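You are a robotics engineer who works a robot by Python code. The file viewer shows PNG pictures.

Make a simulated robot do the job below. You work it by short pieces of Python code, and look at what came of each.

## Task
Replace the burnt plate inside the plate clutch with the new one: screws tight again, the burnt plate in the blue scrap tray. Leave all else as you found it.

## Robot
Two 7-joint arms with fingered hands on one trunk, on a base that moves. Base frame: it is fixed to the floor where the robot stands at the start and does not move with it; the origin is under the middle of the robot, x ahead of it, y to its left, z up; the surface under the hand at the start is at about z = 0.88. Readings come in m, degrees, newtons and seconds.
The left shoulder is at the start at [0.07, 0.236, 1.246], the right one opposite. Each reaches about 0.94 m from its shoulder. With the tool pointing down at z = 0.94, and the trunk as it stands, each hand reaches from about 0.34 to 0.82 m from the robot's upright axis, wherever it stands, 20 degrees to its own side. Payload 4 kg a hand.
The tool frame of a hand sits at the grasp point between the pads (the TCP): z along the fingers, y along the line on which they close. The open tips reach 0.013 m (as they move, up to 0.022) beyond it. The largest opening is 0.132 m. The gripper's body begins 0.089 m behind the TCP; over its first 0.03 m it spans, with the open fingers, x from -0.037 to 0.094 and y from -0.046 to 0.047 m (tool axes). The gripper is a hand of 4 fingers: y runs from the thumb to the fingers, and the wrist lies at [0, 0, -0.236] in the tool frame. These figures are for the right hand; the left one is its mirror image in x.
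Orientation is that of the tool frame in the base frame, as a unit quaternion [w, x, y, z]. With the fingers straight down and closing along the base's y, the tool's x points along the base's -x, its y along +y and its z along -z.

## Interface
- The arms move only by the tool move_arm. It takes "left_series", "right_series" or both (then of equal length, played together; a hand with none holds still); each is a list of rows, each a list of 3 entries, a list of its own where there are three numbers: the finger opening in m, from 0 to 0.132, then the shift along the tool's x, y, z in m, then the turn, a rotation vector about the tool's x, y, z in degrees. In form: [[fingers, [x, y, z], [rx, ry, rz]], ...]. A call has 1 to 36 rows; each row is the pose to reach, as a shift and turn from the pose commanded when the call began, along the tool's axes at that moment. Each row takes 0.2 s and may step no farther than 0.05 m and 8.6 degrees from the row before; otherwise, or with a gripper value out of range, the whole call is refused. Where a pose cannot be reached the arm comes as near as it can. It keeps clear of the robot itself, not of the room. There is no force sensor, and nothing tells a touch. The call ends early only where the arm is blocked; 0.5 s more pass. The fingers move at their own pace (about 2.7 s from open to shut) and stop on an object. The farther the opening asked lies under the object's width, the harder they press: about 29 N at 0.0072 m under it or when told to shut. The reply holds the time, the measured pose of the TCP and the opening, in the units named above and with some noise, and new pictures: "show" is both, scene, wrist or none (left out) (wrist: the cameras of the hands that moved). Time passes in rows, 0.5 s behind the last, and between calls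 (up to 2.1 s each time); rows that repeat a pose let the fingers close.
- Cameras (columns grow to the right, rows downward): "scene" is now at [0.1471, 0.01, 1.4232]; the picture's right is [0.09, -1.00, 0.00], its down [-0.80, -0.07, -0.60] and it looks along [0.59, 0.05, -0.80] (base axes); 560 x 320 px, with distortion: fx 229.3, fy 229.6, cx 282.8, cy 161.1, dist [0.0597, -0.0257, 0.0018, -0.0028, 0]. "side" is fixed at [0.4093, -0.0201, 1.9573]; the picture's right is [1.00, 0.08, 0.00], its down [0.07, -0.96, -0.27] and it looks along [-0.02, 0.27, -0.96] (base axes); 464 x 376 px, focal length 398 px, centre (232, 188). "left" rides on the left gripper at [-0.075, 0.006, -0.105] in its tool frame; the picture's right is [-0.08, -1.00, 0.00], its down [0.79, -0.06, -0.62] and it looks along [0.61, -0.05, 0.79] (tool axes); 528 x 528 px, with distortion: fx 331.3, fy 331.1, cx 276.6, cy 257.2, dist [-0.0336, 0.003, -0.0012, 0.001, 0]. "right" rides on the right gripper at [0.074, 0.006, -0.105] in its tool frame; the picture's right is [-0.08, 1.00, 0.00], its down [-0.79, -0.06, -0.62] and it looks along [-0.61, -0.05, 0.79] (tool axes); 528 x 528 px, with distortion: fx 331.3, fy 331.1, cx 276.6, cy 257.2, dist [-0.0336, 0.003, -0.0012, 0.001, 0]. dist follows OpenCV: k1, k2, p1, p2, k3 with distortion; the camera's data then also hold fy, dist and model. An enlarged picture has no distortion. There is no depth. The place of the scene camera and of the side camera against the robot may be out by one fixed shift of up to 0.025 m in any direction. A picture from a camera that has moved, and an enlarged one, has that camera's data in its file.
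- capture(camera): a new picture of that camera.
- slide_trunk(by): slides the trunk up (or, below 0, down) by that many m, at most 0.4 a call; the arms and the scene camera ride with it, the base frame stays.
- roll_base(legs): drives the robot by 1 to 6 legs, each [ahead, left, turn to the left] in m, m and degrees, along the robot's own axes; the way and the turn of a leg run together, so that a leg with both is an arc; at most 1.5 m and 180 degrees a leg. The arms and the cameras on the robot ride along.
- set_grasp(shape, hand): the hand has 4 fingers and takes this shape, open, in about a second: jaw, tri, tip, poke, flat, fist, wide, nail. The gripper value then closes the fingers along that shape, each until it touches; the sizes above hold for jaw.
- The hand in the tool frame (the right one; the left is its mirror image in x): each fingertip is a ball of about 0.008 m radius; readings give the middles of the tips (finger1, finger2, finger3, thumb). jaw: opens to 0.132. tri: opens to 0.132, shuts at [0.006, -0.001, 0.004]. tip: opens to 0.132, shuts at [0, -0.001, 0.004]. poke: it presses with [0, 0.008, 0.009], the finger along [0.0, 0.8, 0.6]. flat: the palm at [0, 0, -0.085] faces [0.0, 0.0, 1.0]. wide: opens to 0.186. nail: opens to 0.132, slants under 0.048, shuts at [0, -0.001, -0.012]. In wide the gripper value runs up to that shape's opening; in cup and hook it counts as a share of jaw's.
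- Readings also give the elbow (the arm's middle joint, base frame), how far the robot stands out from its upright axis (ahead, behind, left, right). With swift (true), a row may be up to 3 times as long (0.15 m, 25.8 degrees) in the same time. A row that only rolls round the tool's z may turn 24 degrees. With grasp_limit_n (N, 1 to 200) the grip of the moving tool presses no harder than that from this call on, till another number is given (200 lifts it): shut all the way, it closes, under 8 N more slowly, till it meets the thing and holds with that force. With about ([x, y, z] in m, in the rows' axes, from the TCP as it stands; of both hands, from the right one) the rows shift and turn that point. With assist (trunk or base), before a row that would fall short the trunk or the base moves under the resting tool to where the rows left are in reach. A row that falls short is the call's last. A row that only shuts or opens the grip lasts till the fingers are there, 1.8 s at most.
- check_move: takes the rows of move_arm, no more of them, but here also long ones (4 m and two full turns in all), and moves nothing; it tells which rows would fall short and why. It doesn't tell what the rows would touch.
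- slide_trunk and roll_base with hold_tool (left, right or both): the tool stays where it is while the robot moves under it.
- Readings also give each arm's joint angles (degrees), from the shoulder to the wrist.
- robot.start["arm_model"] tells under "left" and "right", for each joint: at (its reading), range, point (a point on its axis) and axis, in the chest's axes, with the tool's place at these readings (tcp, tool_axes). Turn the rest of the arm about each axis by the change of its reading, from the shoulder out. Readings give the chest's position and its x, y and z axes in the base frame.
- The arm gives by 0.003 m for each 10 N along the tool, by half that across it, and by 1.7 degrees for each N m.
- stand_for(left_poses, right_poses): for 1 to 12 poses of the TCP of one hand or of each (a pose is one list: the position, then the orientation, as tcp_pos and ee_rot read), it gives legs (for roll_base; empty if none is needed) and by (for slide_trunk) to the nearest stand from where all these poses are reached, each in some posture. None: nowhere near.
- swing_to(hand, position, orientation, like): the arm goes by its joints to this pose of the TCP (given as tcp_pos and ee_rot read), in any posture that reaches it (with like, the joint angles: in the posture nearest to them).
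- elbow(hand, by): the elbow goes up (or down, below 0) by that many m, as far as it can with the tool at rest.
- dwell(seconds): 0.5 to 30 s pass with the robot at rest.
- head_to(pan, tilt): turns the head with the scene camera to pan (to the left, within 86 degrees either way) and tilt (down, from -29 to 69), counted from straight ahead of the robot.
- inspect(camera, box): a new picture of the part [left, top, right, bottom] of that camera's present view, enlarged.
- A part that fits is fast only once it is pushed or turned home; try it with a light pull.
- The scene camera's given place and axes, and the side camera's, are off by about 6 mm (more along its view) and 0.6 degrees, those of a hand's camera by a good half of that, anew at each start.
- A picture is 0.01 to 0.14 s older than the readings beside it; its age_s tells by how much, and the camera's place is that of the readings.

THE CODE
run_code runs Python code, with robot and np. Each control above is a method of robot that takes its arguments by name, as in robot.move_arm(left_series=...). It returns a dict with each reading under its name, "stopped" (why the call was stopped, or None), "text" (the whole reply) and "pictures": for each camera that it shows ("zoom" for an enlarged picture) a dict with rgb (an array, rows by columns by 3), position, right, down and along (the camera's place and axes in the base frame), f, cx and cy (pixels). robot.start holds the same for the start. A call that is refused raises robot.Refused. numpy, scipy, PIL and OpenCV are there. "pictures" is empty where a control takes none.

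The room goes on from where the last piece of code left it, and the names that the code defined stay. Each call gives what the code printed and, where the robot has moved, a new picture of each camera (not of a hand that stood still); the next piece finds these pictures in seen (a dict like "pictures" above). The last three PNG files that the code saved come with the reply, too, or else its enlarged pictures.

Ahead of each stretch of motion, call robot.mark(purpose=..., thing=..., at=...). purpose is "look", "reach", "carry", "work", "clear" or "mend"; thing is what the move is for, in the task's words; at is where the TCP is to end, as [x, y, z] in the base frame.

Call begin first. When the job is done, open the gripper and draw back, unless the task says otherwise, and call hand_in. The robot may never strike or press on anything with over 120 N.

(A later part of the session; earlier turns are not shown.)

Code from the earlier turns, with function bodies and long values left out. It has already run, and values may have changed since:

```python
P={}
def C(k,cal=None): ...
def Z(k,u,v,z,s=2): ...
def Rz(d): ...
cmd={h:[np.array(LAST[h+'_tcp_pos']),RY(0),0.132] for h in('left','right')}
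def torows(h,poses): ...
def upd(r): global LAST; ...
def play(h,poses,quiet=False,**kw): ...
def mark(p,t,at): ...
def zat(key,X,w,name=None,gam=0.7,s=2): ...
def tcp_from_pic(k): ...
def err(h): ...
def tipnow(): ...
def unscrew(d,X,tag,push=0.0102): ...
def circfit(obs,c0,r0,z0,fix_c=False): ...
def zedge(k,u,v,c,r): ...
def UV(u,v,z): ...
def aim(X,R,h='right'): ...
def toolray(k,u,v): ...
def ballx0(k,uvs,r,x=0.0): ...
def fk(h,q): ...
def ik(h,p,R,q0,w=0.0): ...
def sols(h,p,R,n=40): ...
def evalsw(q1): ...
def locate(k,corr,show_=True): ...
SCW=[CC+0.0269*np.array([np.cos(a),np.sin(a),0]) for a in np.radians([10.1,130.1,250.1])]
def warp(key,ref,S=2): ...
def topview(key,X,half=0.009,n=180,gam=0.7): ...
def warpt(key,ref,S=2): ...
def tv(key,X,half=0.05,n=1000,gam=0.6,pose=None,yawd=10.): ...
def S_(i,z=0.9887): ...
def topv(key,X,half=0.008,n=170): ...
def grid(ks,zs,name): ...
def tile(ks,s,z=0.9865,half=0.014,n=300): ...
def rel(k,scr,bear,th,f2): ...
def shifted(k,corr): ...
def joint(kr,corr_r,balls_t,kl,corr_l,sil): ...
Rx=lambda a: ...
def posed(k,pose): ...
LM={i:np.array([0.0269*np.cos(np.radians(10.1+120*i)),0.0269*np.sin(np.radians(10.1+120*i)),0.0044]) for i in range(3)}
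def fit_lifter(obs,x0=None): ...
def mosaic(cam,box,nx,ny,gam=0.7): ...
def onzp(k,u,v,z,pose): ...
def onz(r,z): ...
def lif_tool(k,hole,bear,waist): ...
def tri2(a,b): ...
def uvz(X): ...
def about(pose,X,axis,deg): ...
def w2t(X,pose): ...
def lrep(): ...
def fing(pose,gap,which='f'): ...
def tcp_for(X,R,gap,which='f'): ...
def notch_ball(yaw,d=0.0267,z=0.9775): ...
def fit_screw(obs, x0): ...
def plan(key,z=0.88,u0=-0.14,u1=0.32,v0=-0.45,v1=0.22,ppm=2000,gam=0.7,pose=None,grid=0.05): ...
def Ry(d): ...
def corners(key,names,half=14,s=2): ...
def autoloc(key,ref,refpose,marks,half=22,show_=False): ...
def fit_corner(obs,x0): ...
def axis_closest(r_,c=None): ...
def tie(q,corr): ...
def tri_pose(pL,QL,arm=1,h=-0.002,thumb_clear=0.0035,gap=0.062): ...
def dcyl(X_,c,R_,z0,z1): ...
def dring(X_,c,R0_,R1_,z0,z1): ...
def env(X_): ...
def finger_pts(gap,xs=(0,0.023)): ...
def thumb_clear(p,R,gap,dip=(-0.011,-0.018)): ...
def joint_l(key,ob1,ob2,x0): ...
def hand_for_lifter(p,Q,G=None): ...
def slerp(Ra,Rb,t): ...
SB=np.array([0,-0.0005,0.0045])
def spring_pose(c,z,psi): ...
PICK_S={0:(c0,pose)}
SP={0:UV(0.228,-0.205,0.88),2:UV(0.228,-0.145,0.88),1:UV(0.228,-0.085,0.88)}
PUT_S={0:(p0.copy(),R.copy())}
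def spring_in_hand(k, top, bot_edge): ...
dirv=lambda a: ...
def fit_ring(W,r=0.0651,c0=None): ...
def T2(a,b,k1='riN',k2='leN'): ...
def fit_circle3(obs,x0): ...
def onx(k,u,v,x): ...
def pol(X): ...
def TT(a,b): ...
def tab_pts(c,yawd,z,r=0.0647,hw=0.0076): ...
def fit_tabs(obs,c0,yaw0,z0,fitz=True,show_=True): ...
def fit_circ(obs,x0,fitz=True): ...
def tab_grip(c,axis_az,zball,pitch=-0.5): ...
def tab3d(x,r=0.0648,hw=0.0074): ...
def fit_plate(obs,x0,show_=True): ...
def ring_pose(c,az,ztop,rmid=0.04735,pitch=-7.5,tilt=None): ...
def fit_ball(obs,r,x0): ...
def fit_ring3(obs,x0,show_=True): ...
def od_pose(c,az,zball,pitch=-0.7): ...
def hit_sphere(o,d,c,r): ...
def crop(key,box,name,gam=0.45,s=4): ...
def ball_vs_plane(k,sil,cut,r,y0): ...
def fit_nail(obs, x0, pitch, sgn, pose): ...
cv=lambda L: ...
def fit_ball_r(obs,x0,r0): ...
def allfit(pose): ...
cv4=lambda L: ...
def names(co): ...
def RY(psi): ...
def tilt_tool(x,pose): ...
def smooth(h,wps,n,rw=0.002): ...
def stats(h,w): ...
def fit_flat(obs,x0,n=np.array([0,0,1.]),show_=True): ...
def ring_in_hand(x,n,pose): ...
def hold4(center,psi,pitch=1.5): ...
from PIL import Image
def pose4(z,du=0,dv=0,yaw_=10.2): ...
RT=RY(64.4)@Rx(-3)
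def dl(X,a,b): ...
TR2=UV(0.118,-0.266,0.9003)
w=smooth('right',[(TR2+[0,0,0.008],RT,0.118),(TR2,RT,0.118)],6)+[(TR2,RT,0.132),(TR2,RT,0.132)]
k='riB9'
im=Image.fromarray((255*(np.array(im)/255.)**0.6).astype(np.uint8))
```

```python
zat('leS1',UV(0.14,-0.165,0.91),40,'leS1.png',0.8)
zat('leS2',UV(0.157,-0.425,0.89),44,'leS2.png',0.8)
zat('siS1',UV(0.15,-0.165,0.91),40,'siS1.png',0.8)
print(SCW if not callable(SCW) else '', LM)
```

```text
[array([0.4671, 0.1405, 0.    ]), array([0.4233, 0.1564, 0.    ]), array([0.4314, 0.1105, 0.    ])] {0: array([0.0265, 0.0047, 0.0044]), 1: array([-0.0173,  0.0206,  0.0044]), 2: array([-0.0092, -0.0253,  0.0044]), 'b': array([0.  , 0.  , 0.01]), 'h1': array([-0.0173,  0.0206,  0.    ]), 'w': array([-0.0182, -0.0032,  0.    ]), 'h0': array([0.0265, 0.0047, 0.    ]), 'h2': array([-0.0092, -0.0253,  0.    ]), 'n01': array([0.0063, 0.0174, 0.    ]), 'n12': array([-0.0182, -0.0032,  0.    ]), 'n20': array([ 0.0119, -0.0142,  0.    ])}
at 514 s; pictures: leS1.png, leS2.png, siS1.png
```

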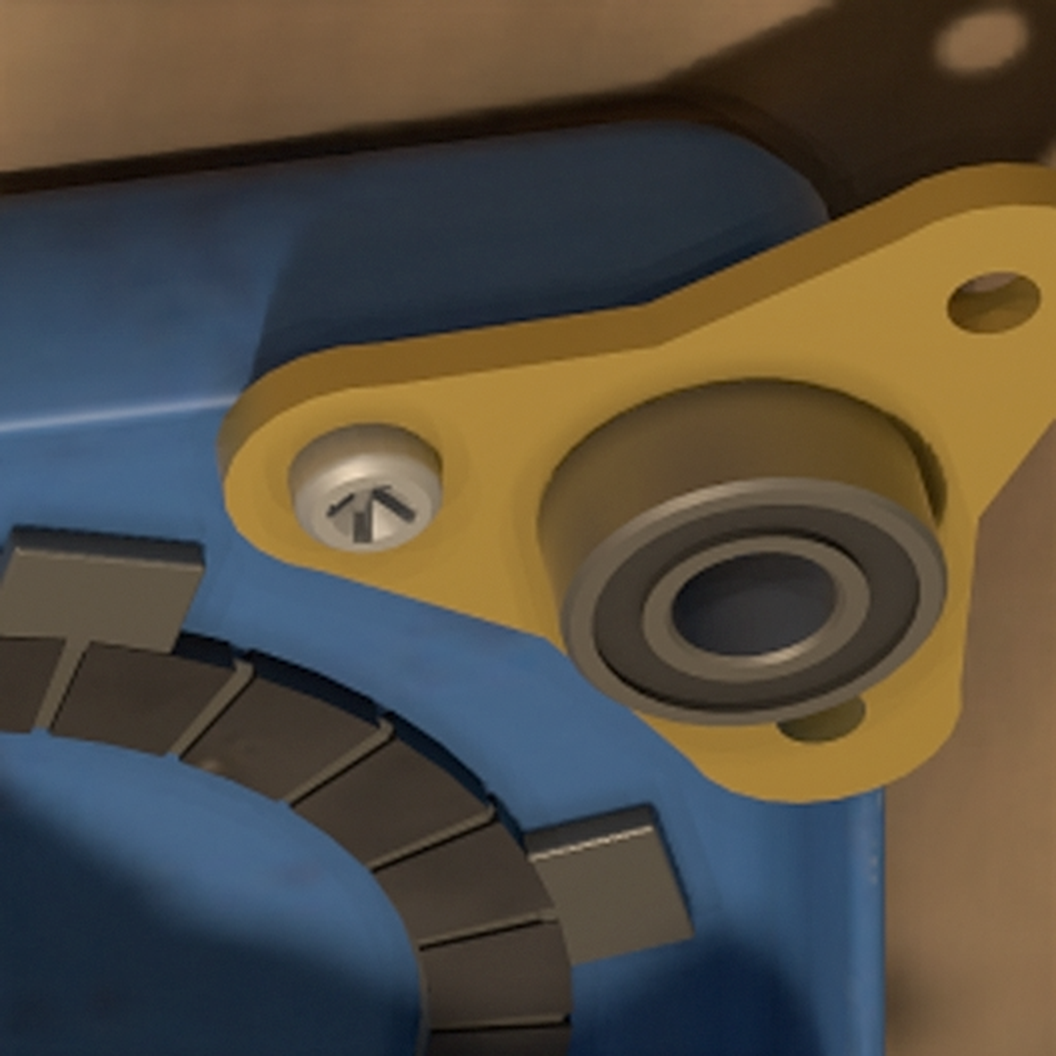

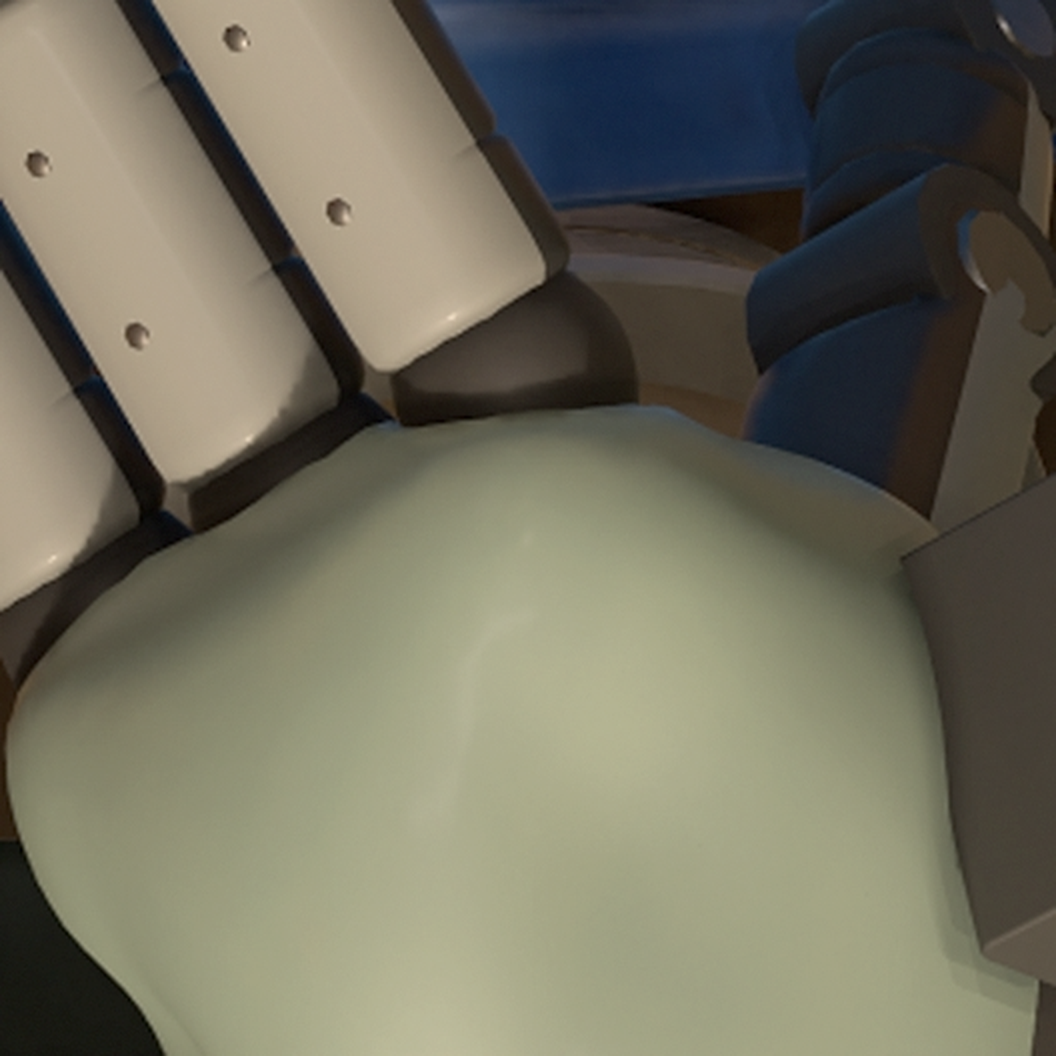

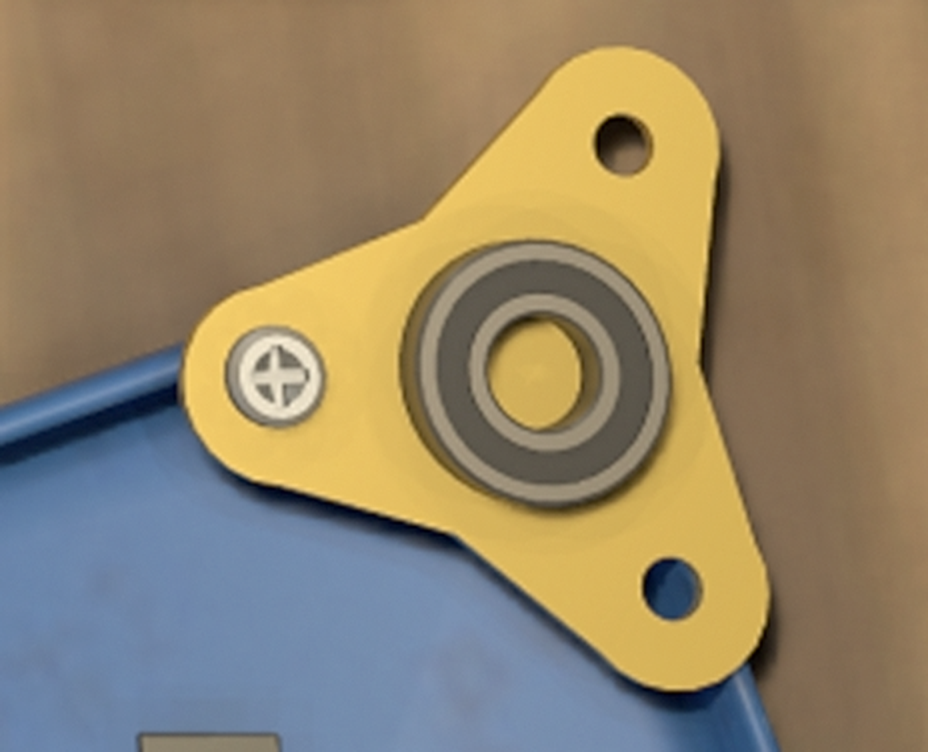

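```python
def crop(k,box,name,gam=0.7,s=None):
    l,t,r_,b=[int(v/2) for v in box]
    s=s or 1000//max(r_-l,b-t)
    im=Image.fromarray(P[k]['rgb']).crop((l,t,r_,b)).resize(((r_-l)*s,(b-t)*s),Image.BICUBIC)
    Image.fromarray((255*(np.array(im)/255.)**gam).astype(np.uint8)).save(name); print(name,'origin2x',(2*l,2*t),'scale',s/2)
crop('leB11',(220,230,780,570),'c1.png',0.7,4)
crop('leB7',(300,380,740,640),'c2.png',0.7,4)
crop('riB11',(240,50,820,630),'c3.png',0.55,4)
```

```text
c1.png origin2x (220, 230) scale 2.0
c2.png origin2x (300, 380) scale 2.0
c3.png origin2x (240, 50) scale 2.0
at 514 s; pictures: c1.png, c2.png, c3.png
```

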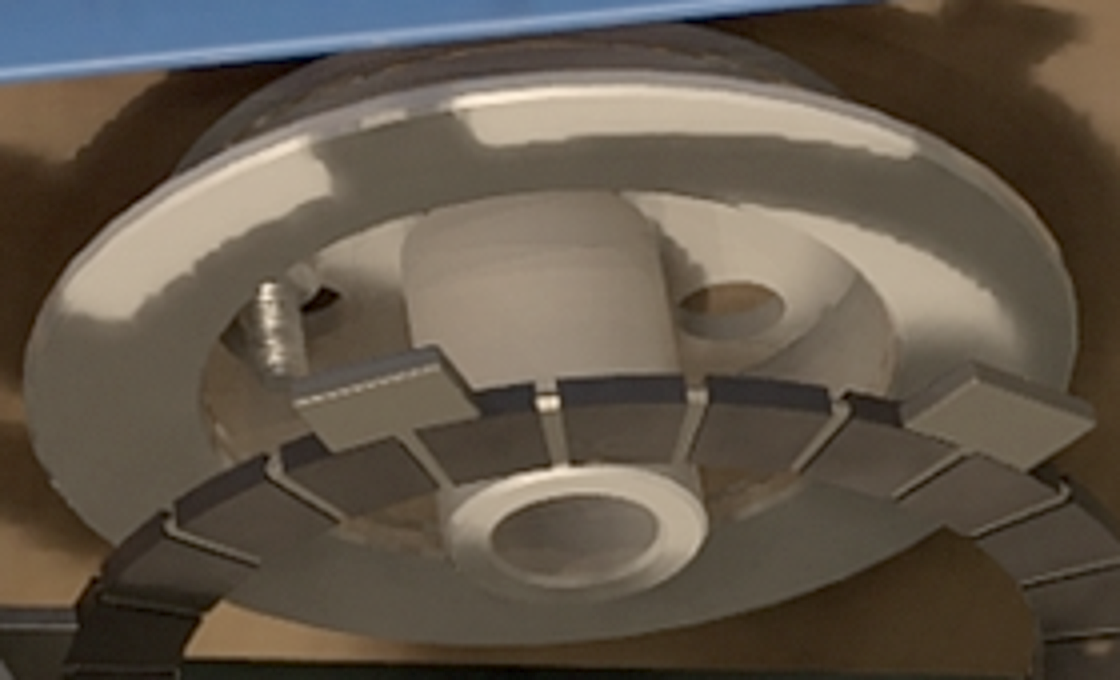

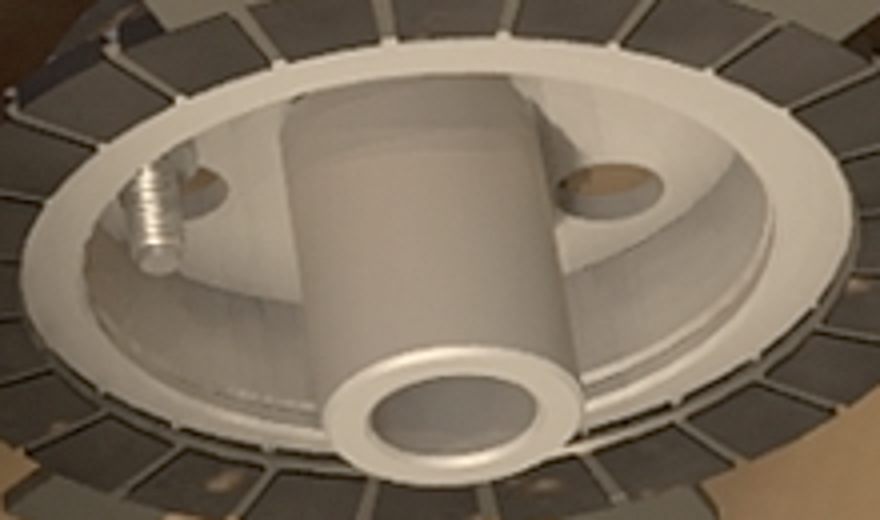

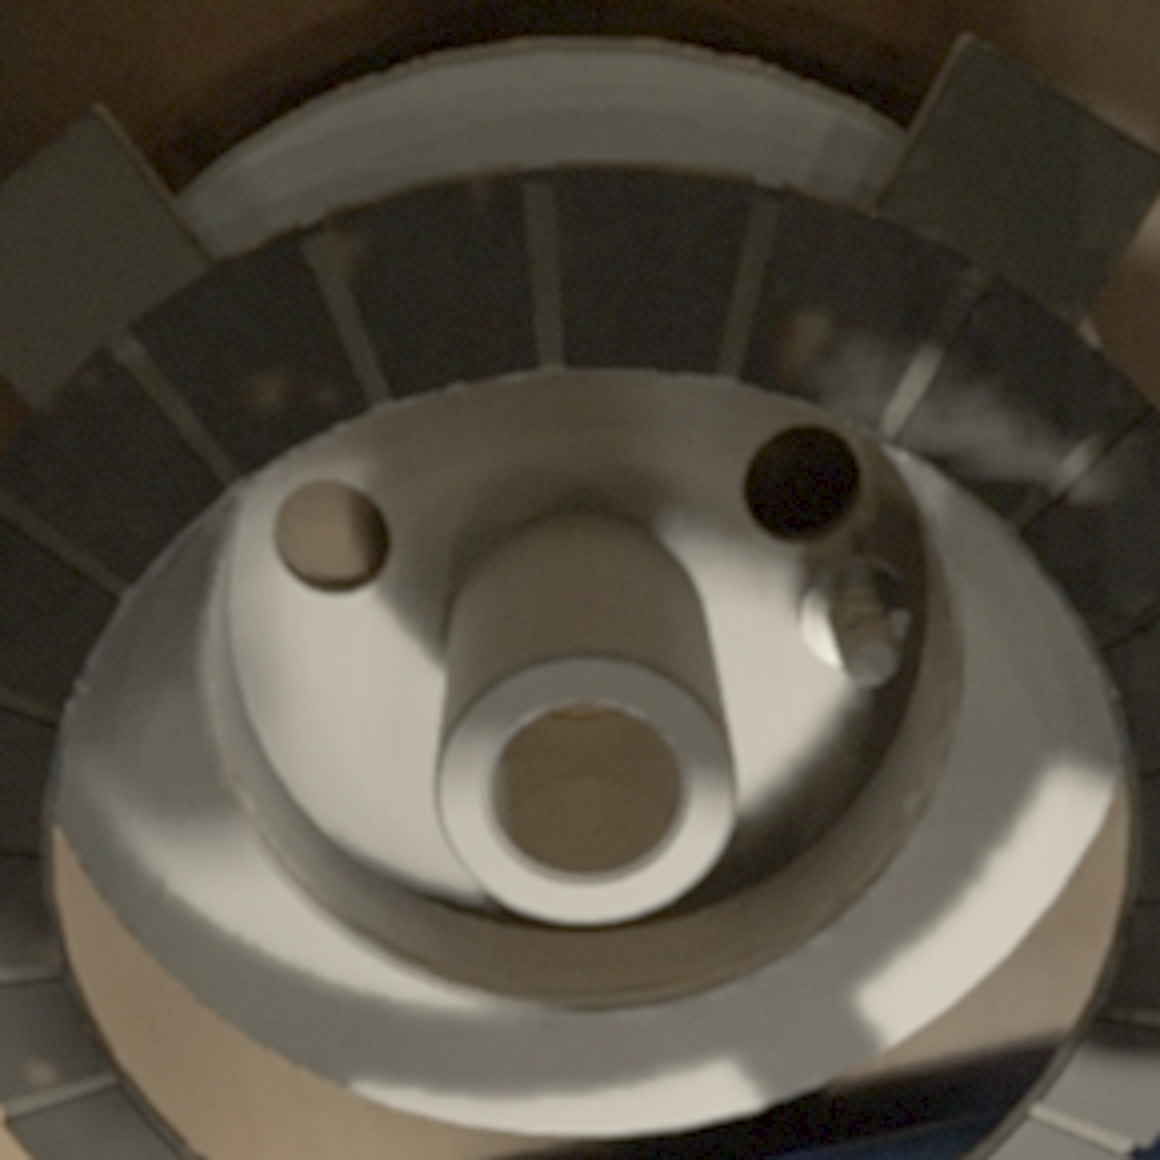

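```python
from scipy.optimize import least_squares
qL0=C('leB7'); qR=C('riB9')
c2=lambda u,v:(u/2+300,v/2+380)
rimL=[c2(*p) for p in [(85,255),(200,125),(300,95),(450,74),(600,88),(720,135),(775,210),(740,310),(650,375),(230,400),(120,335)]]
rimR=[(262,480),(290,345),(400,250),(520,225),(650,255),(755,350),(787,480),(745,600),(660,680),(530,712),(400,685),(300,595)]
def pj(q,X):
    d=X-q['position']; z=d@q['along']; return 2*np.array([q['cx']+q['f']*(d@q['right'])/z+0.25,q['cy']+q['f']*(d@q['down'])/z+0.25])
def hit(q,u,v,z):
    d=q['along']+q['right']*((u/2-0.25-q['cx'])/q['f'])+q['down']*((v/2-0.25-q['cy'])/q['f']); return q['position']+d*(z-q['position'][2])/d[2]
print(hit(qR,345,381,0.8815)-Z('riB9',345,381,0.8815))
def f(x):
    cx,cy,zf,zr,Rr,zh,a0,sx,sy,sz,o1,o2=x
    qL=dict(qL0); qL['position']=qL0['position']+o1*qL0['right']+o2*qL0['down']
    c=np.array([cx,cy,0]); hA=c+0.0269*dirv(a0)+[0,0,zf]; h2=c+0.0269*dirv(a0-120)+[0,0,zf]
    r=[pj(qL,hA)-c2(611,191),pj(qL,c+[0,0,zh])-c2(455,416),pj(qL,np.array([sx,sy,sz]))-c2(159,261),
       pj(qR,hA)-(345,381),pj(qR,h2)-(677,343),pj(qR,c+[0,0,zh])-(528,565),pj(qR,np.array([sx,sy,sz]))-(728,469)]
    r=list(np.concatenate(r))
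    for u,v in rimL: r.append((np.linalg.norm((hit(qL,u,v,zr)-c)[:2])-Rr)*3000)
    for u,v in rimR: r.append((np.linalg.norm((hit(qR,u,v,zr)-c)[:2])-Rr)*6000)
    return np.array(r)
x0=[*UV(0.157,-0.422,0)[:2],0.8815,0.8975,0.0365,0.916,-17,*UV(0.130,-0.426,0)[:2],0.8977,0,0]
s=least_squares(f,x0,x_scale=[1e-3]*6+[1]+[1e-3]*5,loss='soft_l1',f_scale=2); x=s.x
print('centre',uvz(np.array([x[0],x[1],0])),'floor,rim,Rr,hub',x[2:6]*1000,'a0',x[6],'screw',uvz(x[7:10]),'R',np.hypot(x[7]-x[0],x[8]-x[1]),x[10:]); print(s.fun.round(1)); XPP=x.copy()
```

```text
[0. 0. 0.]
centre [ 157.5 -423.5    0. ] floor,rim,Rr,hub [882.492  897.8447  35.5361 914.8845] a0 -16.539625594184393 screw [ 130.  -426.5  897.3] R 0.027683952163252392 [0.0018 0.0029]
[-0.3 -1.3 -0.1 -1.4  1.2 -0.2 -0.3  0.9  2.4  0.3 -1.3  1.7  0.7 -0.1  1.   3.5 -0.6 -1.5 -1.4  0.7  1.1 -0.1 -0.9 -5.8 -3.6 -4.   2.7  2.2  0.
 -1.  -1.1 -1.   0.7  5.6  2.2  0.8 -4. ]
at 514 s; pictures: none, as the robot has not moved
```

```python
print(SB, spring_pose(SP[1],0.9145,30), dirv(30))
zat('siSP',UV(0.226,-0.145,0.90),80,'siSP.png',0.8)
zat('leSP',UV(0.226,-0.145,0.90),100,'leSP.png',0.8)
import dis
dis.dis(spring_pose)
```

```text
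[ 0.     -0.0005  0.0045] (array([0.6797, 0.092 , 0.919 ]), array([[-0.866 , -0.4998, -0.0148],
       [-0.5   ,  0.8656,  0.0257],
       [ 0.    ,  0.0297, -0.9996]])) [0.866 0.5   0.   ]
  4           RESUME                   0

  5           LOAD_GLOBAL              1 (RY + NULL)
              LOAD_FAST                2 (psi)
              CALL                     1
              LOAD_GLOBAL              3 (Rx + NULL)
              LOAD_CONST               1 (-1.7)
              CALL                     1
              BINARY_OP                4 (@)
              STORE_FAST               3 (R)
              LOAD_GLOBAL              4 (np)
              LOAD_ATTR                7 (array + NULL|self)
              LOAD_FAST                0 (c)
              LOAD_CONST               2 (0)
              BINARY_SUBSCR
              LOAD_FAST                0 (c)
              LOAD_CONST               3 (1)
              BINARY_SUBSCR
              LOAD_FAST                1 (z)
              BUILD_LIST               3
              CALL                     1
              LOAD_FAST                3 (R)
              LOAD_GLOBAL              8 (SB)
              BINARY_OP                4 (@)
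              BINARY_OP               10 (-)
              LOAD_FAST                3 (R)
              BUILD_TUPLE              2
              RETURN_VALUE
at 514 s; pictures: siSP.png, leSP.png
```

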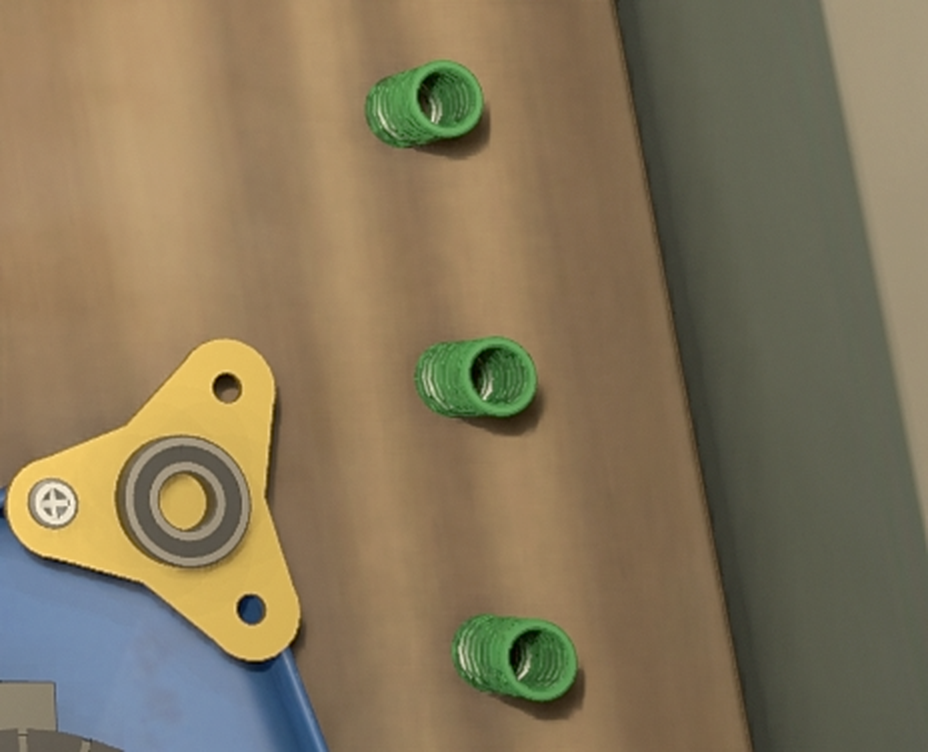

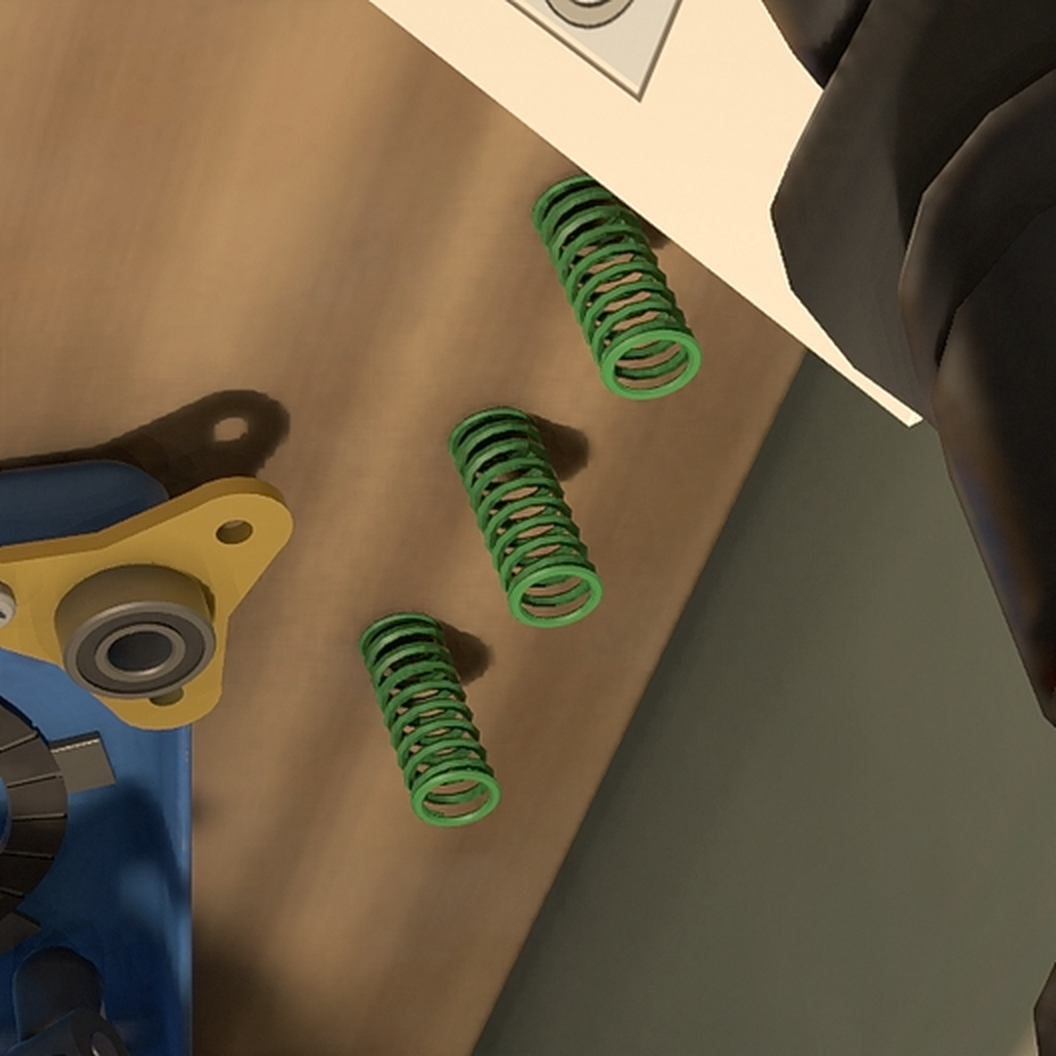

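```python
SPT={}
for i,a,b in [(1,(446,99),(651,364)),(2,(503,376),(555,595)),(0,(543,662),(456,797))]:
    print(i,uvz(Z('siSP',*a,0.9187)).round(1),uvz(Z('leSP',*b,0.9187)).round(1), 'released at',uvz(PUT_S[i][0]).round(1))
    SPT[i]=Z('siSP',*a,0.9187)
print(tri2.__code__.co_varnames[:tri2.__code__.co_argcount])
```

```text
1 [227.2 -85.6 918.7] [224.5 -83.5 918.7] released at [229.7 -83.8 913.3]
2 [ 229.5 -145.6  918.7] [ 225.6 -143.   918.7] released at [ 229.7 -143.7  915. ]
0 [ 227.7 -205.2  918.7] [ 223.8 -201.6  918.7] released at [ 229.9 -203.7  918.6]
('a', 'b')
at 514 s; pictures: none, as the robot has not moved
```

```python
pc,Rc,g=cmd['right']; pc=pc.copy(); Rc=Rc.copy()
pS,RS=spring_pose(UV(0.2290,-0.0843,0),0.9102,30)
hov=pS+[0,0,0.024]
wps=[(pc+[0,0,0.03],Rc,0.132),(UV(0.135,-0.235,0.962),RY(58)@Rx(-2),0.11),(UV(0.20,-0.12,0.962),RY(36)@Rx(-1.7),0.05),(hov+[0,0,0.012],RS,0.031),(hov,RS,0.031)]
w=smooth('right',wps,20); stats('right',w)
print(robot.check_move(right_series=torows('right',w))['text'])
mark('mend','spring (guide for the fallen screw)',hov)
r=robot.set_grasp(shape='tip',hand='right'); cmd['right'][2]=0.132; upd(r)
r=play('right',w)
zat('riG1',SPT[1],200,'riG1.png',0.7)
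```

```text
rows 20 max step 0.026 max turn 4.12 max horiz acc 0.28
every row is in reach
right fingertips at the last pose, as now bent (base frame): [[0.614, 0.159, 0.945], [0.643, 0.156, 0.936], [0.658, 0.176, 0.94], [0.717, 0.028, 0.934]]
right t 520.4 pos [0.6802 0.0933 0.9397] yaw 30.0 err mm [-0.3764  0.4367  0.9871] rot err [-0.01 -0.1   0.02] gap 0.032 stopped None
   tips [[0.0226, 0.0983, -0.0079], [0.0002, 0.0226, 0.0053], [-0.0234, 0.1013, -0.0113], [0.0008, -0.0248, 0.0035]] j [101.6, 8.1, -118.4, 52.6, -74.1, 26.6, 33.4] chest [0.0043, 0.0017, 1.2467]
at 520 s; pictures: scene, right, side, riG1.png
```

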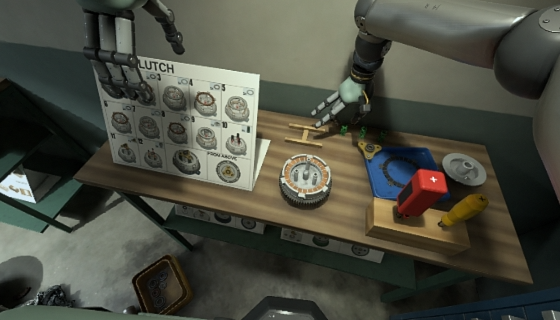

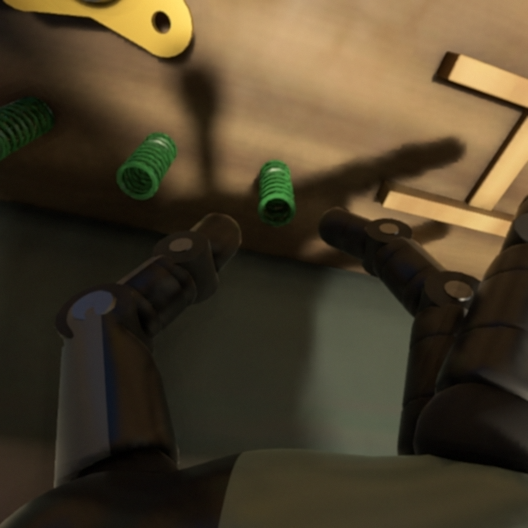

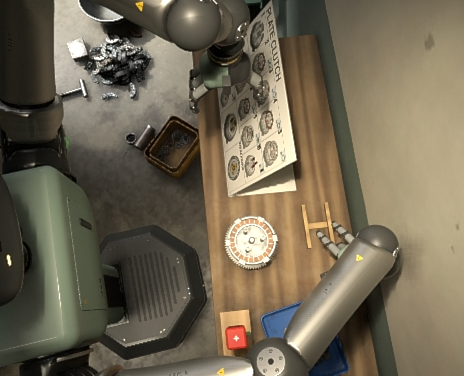

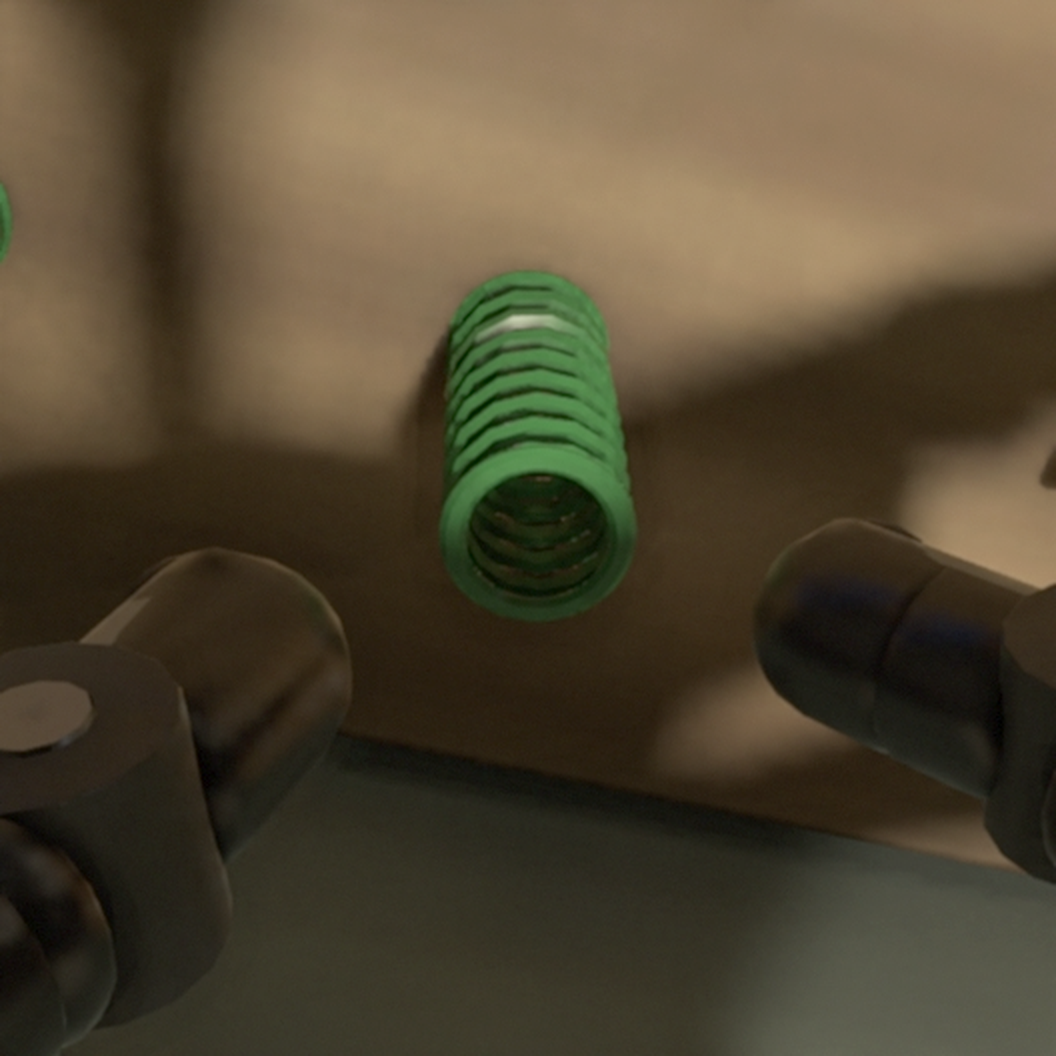

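```python
pose=tcp_from_pic('riG1'); q=C('riG1')
for z in [0.917,0.918,0.919]:
    X=hit(q,538,540,z); print(z,(w2t(X,pose)*1000).round(1),'OD',round(np.linalg.norm(hit(q,440,543,z)-hit(q,637,532,z))*1000,2))
for z in [0.879,0.880]:
    Xb=hit(q,528,270,z); print('bottom edge',(w2t(Xb,pose)*1000).round(1), uvz(Xb).round(1))
print(uvz(hit(q,538,540,0.918)).round(1), pose[0]-cmd['right'][0])
try: print(spring_in_hand('riG1',(538,540),(528,270)))
except Exception as e: print(e)
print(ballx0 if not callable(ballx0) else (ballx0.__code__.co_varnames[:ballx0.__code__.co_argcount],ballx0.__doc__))
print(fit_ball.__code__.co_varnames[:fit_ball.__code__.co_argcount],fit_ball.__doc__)
```

```text
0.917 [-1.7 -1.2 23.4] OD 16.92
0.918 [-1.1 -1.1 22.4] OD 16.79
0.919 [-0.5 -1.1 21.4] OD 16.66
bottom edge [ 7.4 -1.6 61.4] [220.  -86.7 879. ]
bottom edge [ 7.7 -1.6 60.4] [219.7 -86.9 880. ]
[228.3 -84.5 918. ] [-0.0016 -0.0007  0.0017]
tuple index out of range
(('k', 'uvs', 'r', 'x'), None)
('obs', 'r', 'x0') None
at 520 s; pictures: none, as the robot has not moved
```

```python
pc,Rc,g=cmd['right']; pc=pc.copy(); Rc=Rc.copy()
pa=pc+Rc@np.array([-0.0011,-0.0008,0.0252])
mark('mend','spring (guide for the fallen screw)',pa)
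w=smooth('right',[(pa,Rc,0.028)],6)
r=play('right',w)
zat('riG2',SPT[1],200,'riG2.png',0.7)
```

```text
right t 522.1 pos [0.6798 0.0938 0.9149] yaw 30.0 err mm [-1.755   0.4317  1.3998] rot err [-0.04  0.01  0.02] gap 0.0281 stopped None
   tips [[0.0228, 0.1018, -0.0122], [0.0004, 0.022, 0.0047], [-0.0228, 0.0991, -0.0098], [0.0, -0.0237, 0.0032]] j [99.1, 7.9, -118.7, 51.7, -72.3, 25.2, 33.6] chest [0.0042, 0.0017, 1.2467]
at 522 s; pictures: scene, right, side, riG2.png
```

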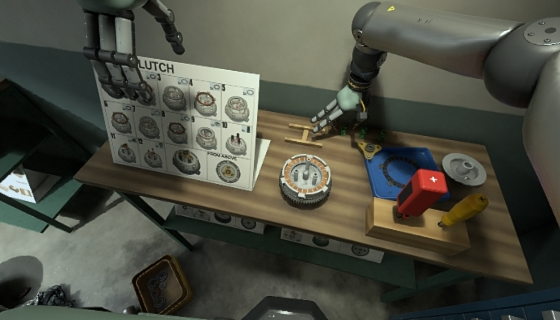

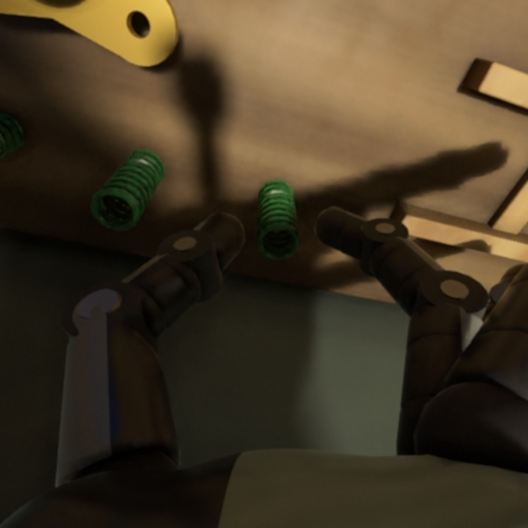

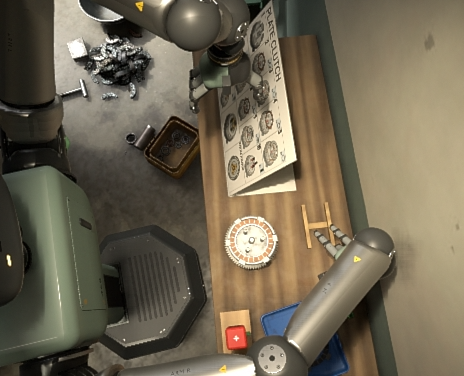

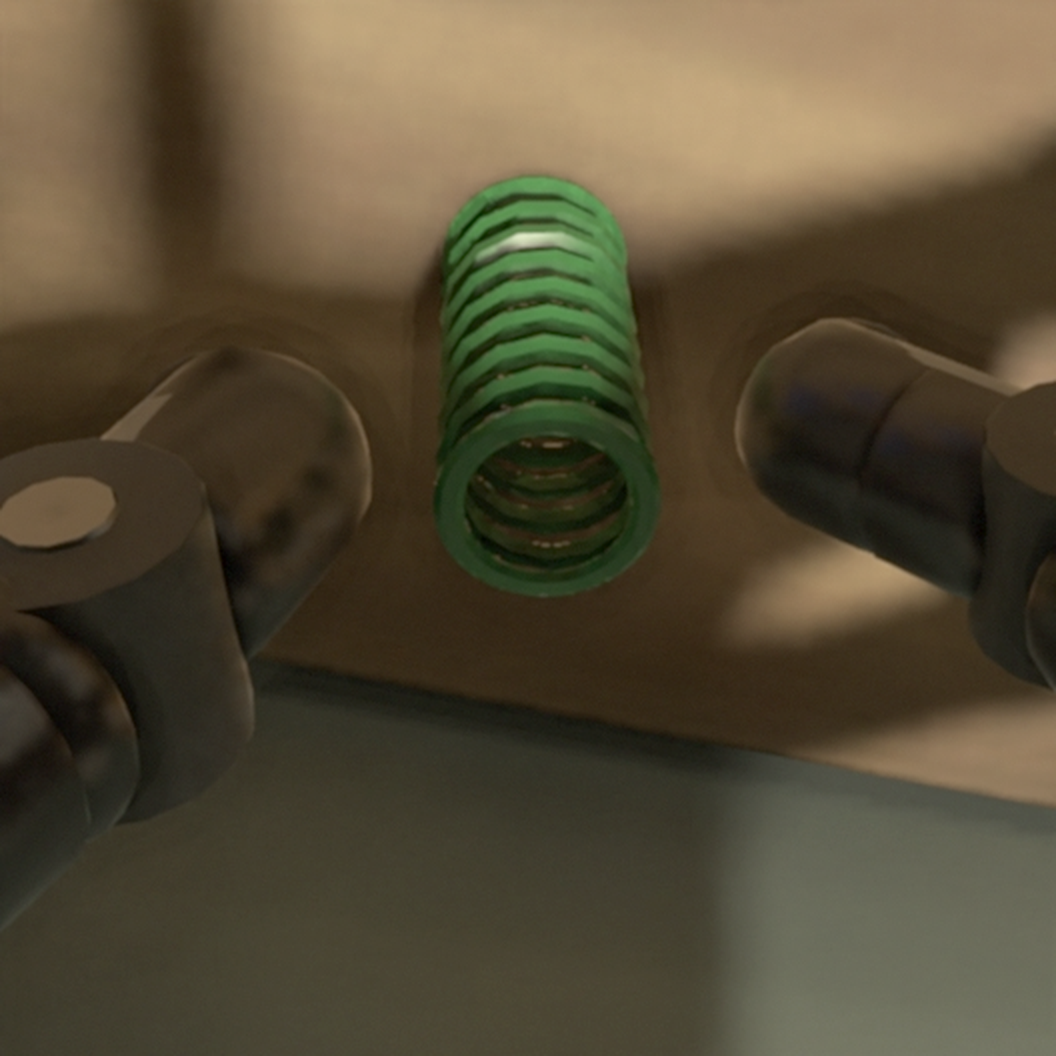

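```python
pose=tcp_from_pic('riG2'); q=C('riG2')
X=hit(q,547,507,0.918); print((w2t(X,pose)*1000).round(1),'OD',round(np.linalg.norm(hit(q,434,510,0.918)-hit(q,660,500,0.918))*1000,2),uvz(X))
Xb=hit(q,537,176,0.8795); print('bottom edge',(w2t(Xb,pose)*1000).round(1), uvz(Xb).round(1))
def ballxy(k,uvs,r,zt):
    q=C(k); pose=tcp_from_pic(k)
    def f(x):
        c=pose[0]+pose[1]@np.array([x[0],x[1],zt])-q['position']; out=[]
        for u,v in uvs:
            d=q['along']+q['right']*((u/2-0.25-q['cx'])/q['f'])+q['down']*((v/2-0.25-q['cy'])/q['f']); d/=np.linalg.norm(d)
            out.append((np.linalg.norm(np.cross(c,d))-r)*1000)
        return out
    X0=w2t(hit(q,*np.mean(uvs,0),(pose[0]+pose[1]@np.array([0,0,zt]))[2]),pose)
    s=least_squares(f,[X0[0],X0[1]+np.sign(X0[1])*0.005],x_scale=1e-3); return (s.x*1000).round(1),np.round(s.fun,2)
print(ballxy('riG2',[(735,425),(760,355),(800,327),(750,478),(785,515)],0.0082,0.0047))
print(ballxy('riG2',[(372,470),(355,405),(310,365),(250,348),(355,535)],0.0093,0.0032))
```

```text
[ 0.6 -0.4 -4.3] OD 16.33 [225.5 -84.7 918. ]
bottom edge [ 8.6 -0.6 34.2] [217.7 -86.6 879.5]
(array([ 0.2, 22.2]), array([ 0.04,  0.08, -0.11, -0.04, -0.03]))
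(array([  0.3, -23.1]), array([-0.08,  0.11, -0.05, -0.01,  0.01]))
at 522 s; pictures: none, as the robot has not moved
```

```python
pc,Rc,g=cmd['right']; pc=pc.copy(); Rc=Rc.copy()
PICK_G=(pc.copy(),Rc.copy())
r=play('right',[(pc,Rc,0.008)]*4,True,grasp_limit_n=3); print(r['right_opening'] if 'right_opening' in r else [k for k in r.keys()])
RG=RY(28)@Rx(-1.7)
hovG=UV(0.1308,-0.4264,0.9065)-RG@np.array([0.0003,-0.0016,0.0345])+np.array([0.0018,0.001,-0.001])
wps=[(pc+[0,0,0.02],Rc,0.008),(UV(0.215,-0.13,0.975),Rc,0.008),(UV(0.155,-0.36,0.975),RG,0.008),(hovG+[0,0,0.015],RG,0.008),(hovG,RG,0.008)]
w=smooth('right',wps,24); stats('right',w)
for p,R,g in w: print(uvz(p).round(0),end=' ')
print(robot.check_move(right_series=torows('right',w))['text'])
zat('riG3',SPT[1],200,'riG3.png',0.7)
```

```text
['stopped', 'text', 'time_s', 'left_tcp_pos', 'left_ee_rot', 'left_finger_gap', 'left_shape', 'left_fingertips', 'left_joint angles', 'left_elbow', 'right_tcp_pos', 'right_ee_rot', 'right_finger_gap', 'right_shape', 'right_fingertips', 'right_joint angles', 'right_elbow', "right joints allow a turn about the tool's z of", 'trunk travel left (down, up)', 'robot x, y, heading', 'stands out', 'chest position', 'chest axes', 'head pan, tilt', 'pictures']
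rows 24 max step 0.033 max turn 0.26 max horiz acc 0.24
[230. -84. 914.] [230. -84. 917.] [230. -84. 923.] [230. -84. 931.] [229. -85. 942.] [226. -95. 955.] [ 220. -112.  969.] [ 214. -133.  975.] [ 208. -155.  975.] [ 201. -182.  975.] [ 194. -211.  975.] [ 186. -243.  975.] [ 178. -274.  975.] [ 170. -306.  975.] [ 162. -334.  975.] [ 155. -359.  975.] [ 147. -384.  973.] [ 139. -407.  968.] [ 134. -420.  962.] [ 133. -425.  956.] [ 133. -425.  950.] [ 133. -425.  944.] [ 133. -425.  941.] [ 133. -425.  940.] every row is in reach
right fingertips at the last pose, as now bent (base frame): [[0.58, -0.189, 0.948], [0.637, -0.247, 0.936], [0.619, -0.165, 0.95], [0.651, -0.274, 0.937]]
at 524 s; pictures: scene, right, side, riG3.png
```

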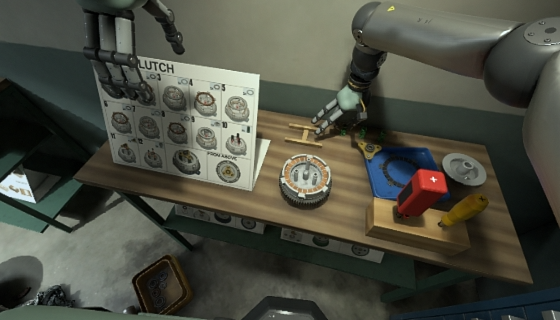

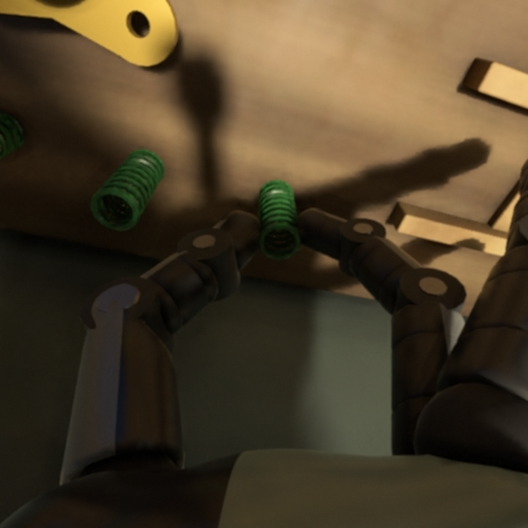

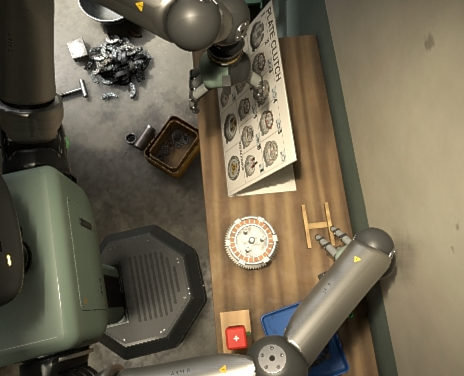

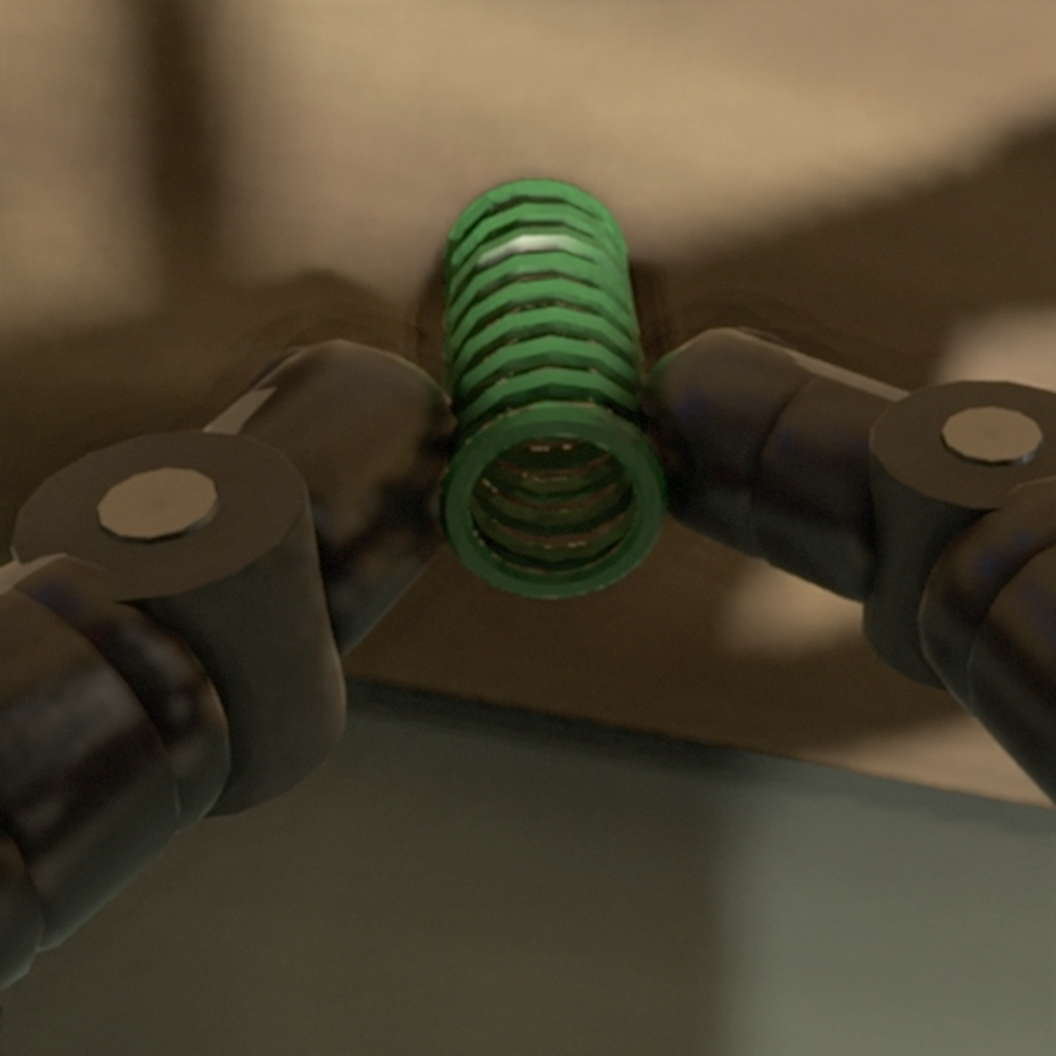

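```python
mark('mend','fallen screw (slide it into the hole with the spring)',hovG)
r=play('right',w)
zat('riG4',UV(0.14,-0.426,0.90),200,'riG4.png',0.6)
zat('leG4',UV(0.14,-0.426,0.90),60,'leG4.png',0.7)
zat('scG4',UV(0.14,-0.426,0.90),60,'scG4.png',0.7)
```

```text
right t 529.9 pos [ 0.6449 -0.2602  0.9416] yaw 27.8 err mm [-0.351  -0.4404  1.5677] rot err [-0.   -0.18 -0.24] gap 0.0113 stopped None
   tips [[0.0226, 0.0893, -0.0022], [0.0001, 0.0134, 0.0053], [-0.0228, 0.091, -0.0046], [0.0002, -0.0163, 0.004]] j [117.8, 58.6, -130.0, 89.7, -73.6, 15.4, 18.5] chest [0.0035, 0.0009, 1.2454]
at 530 s; pictures: scene, right, side, riG4.png, leG4.png, scG4.png
```

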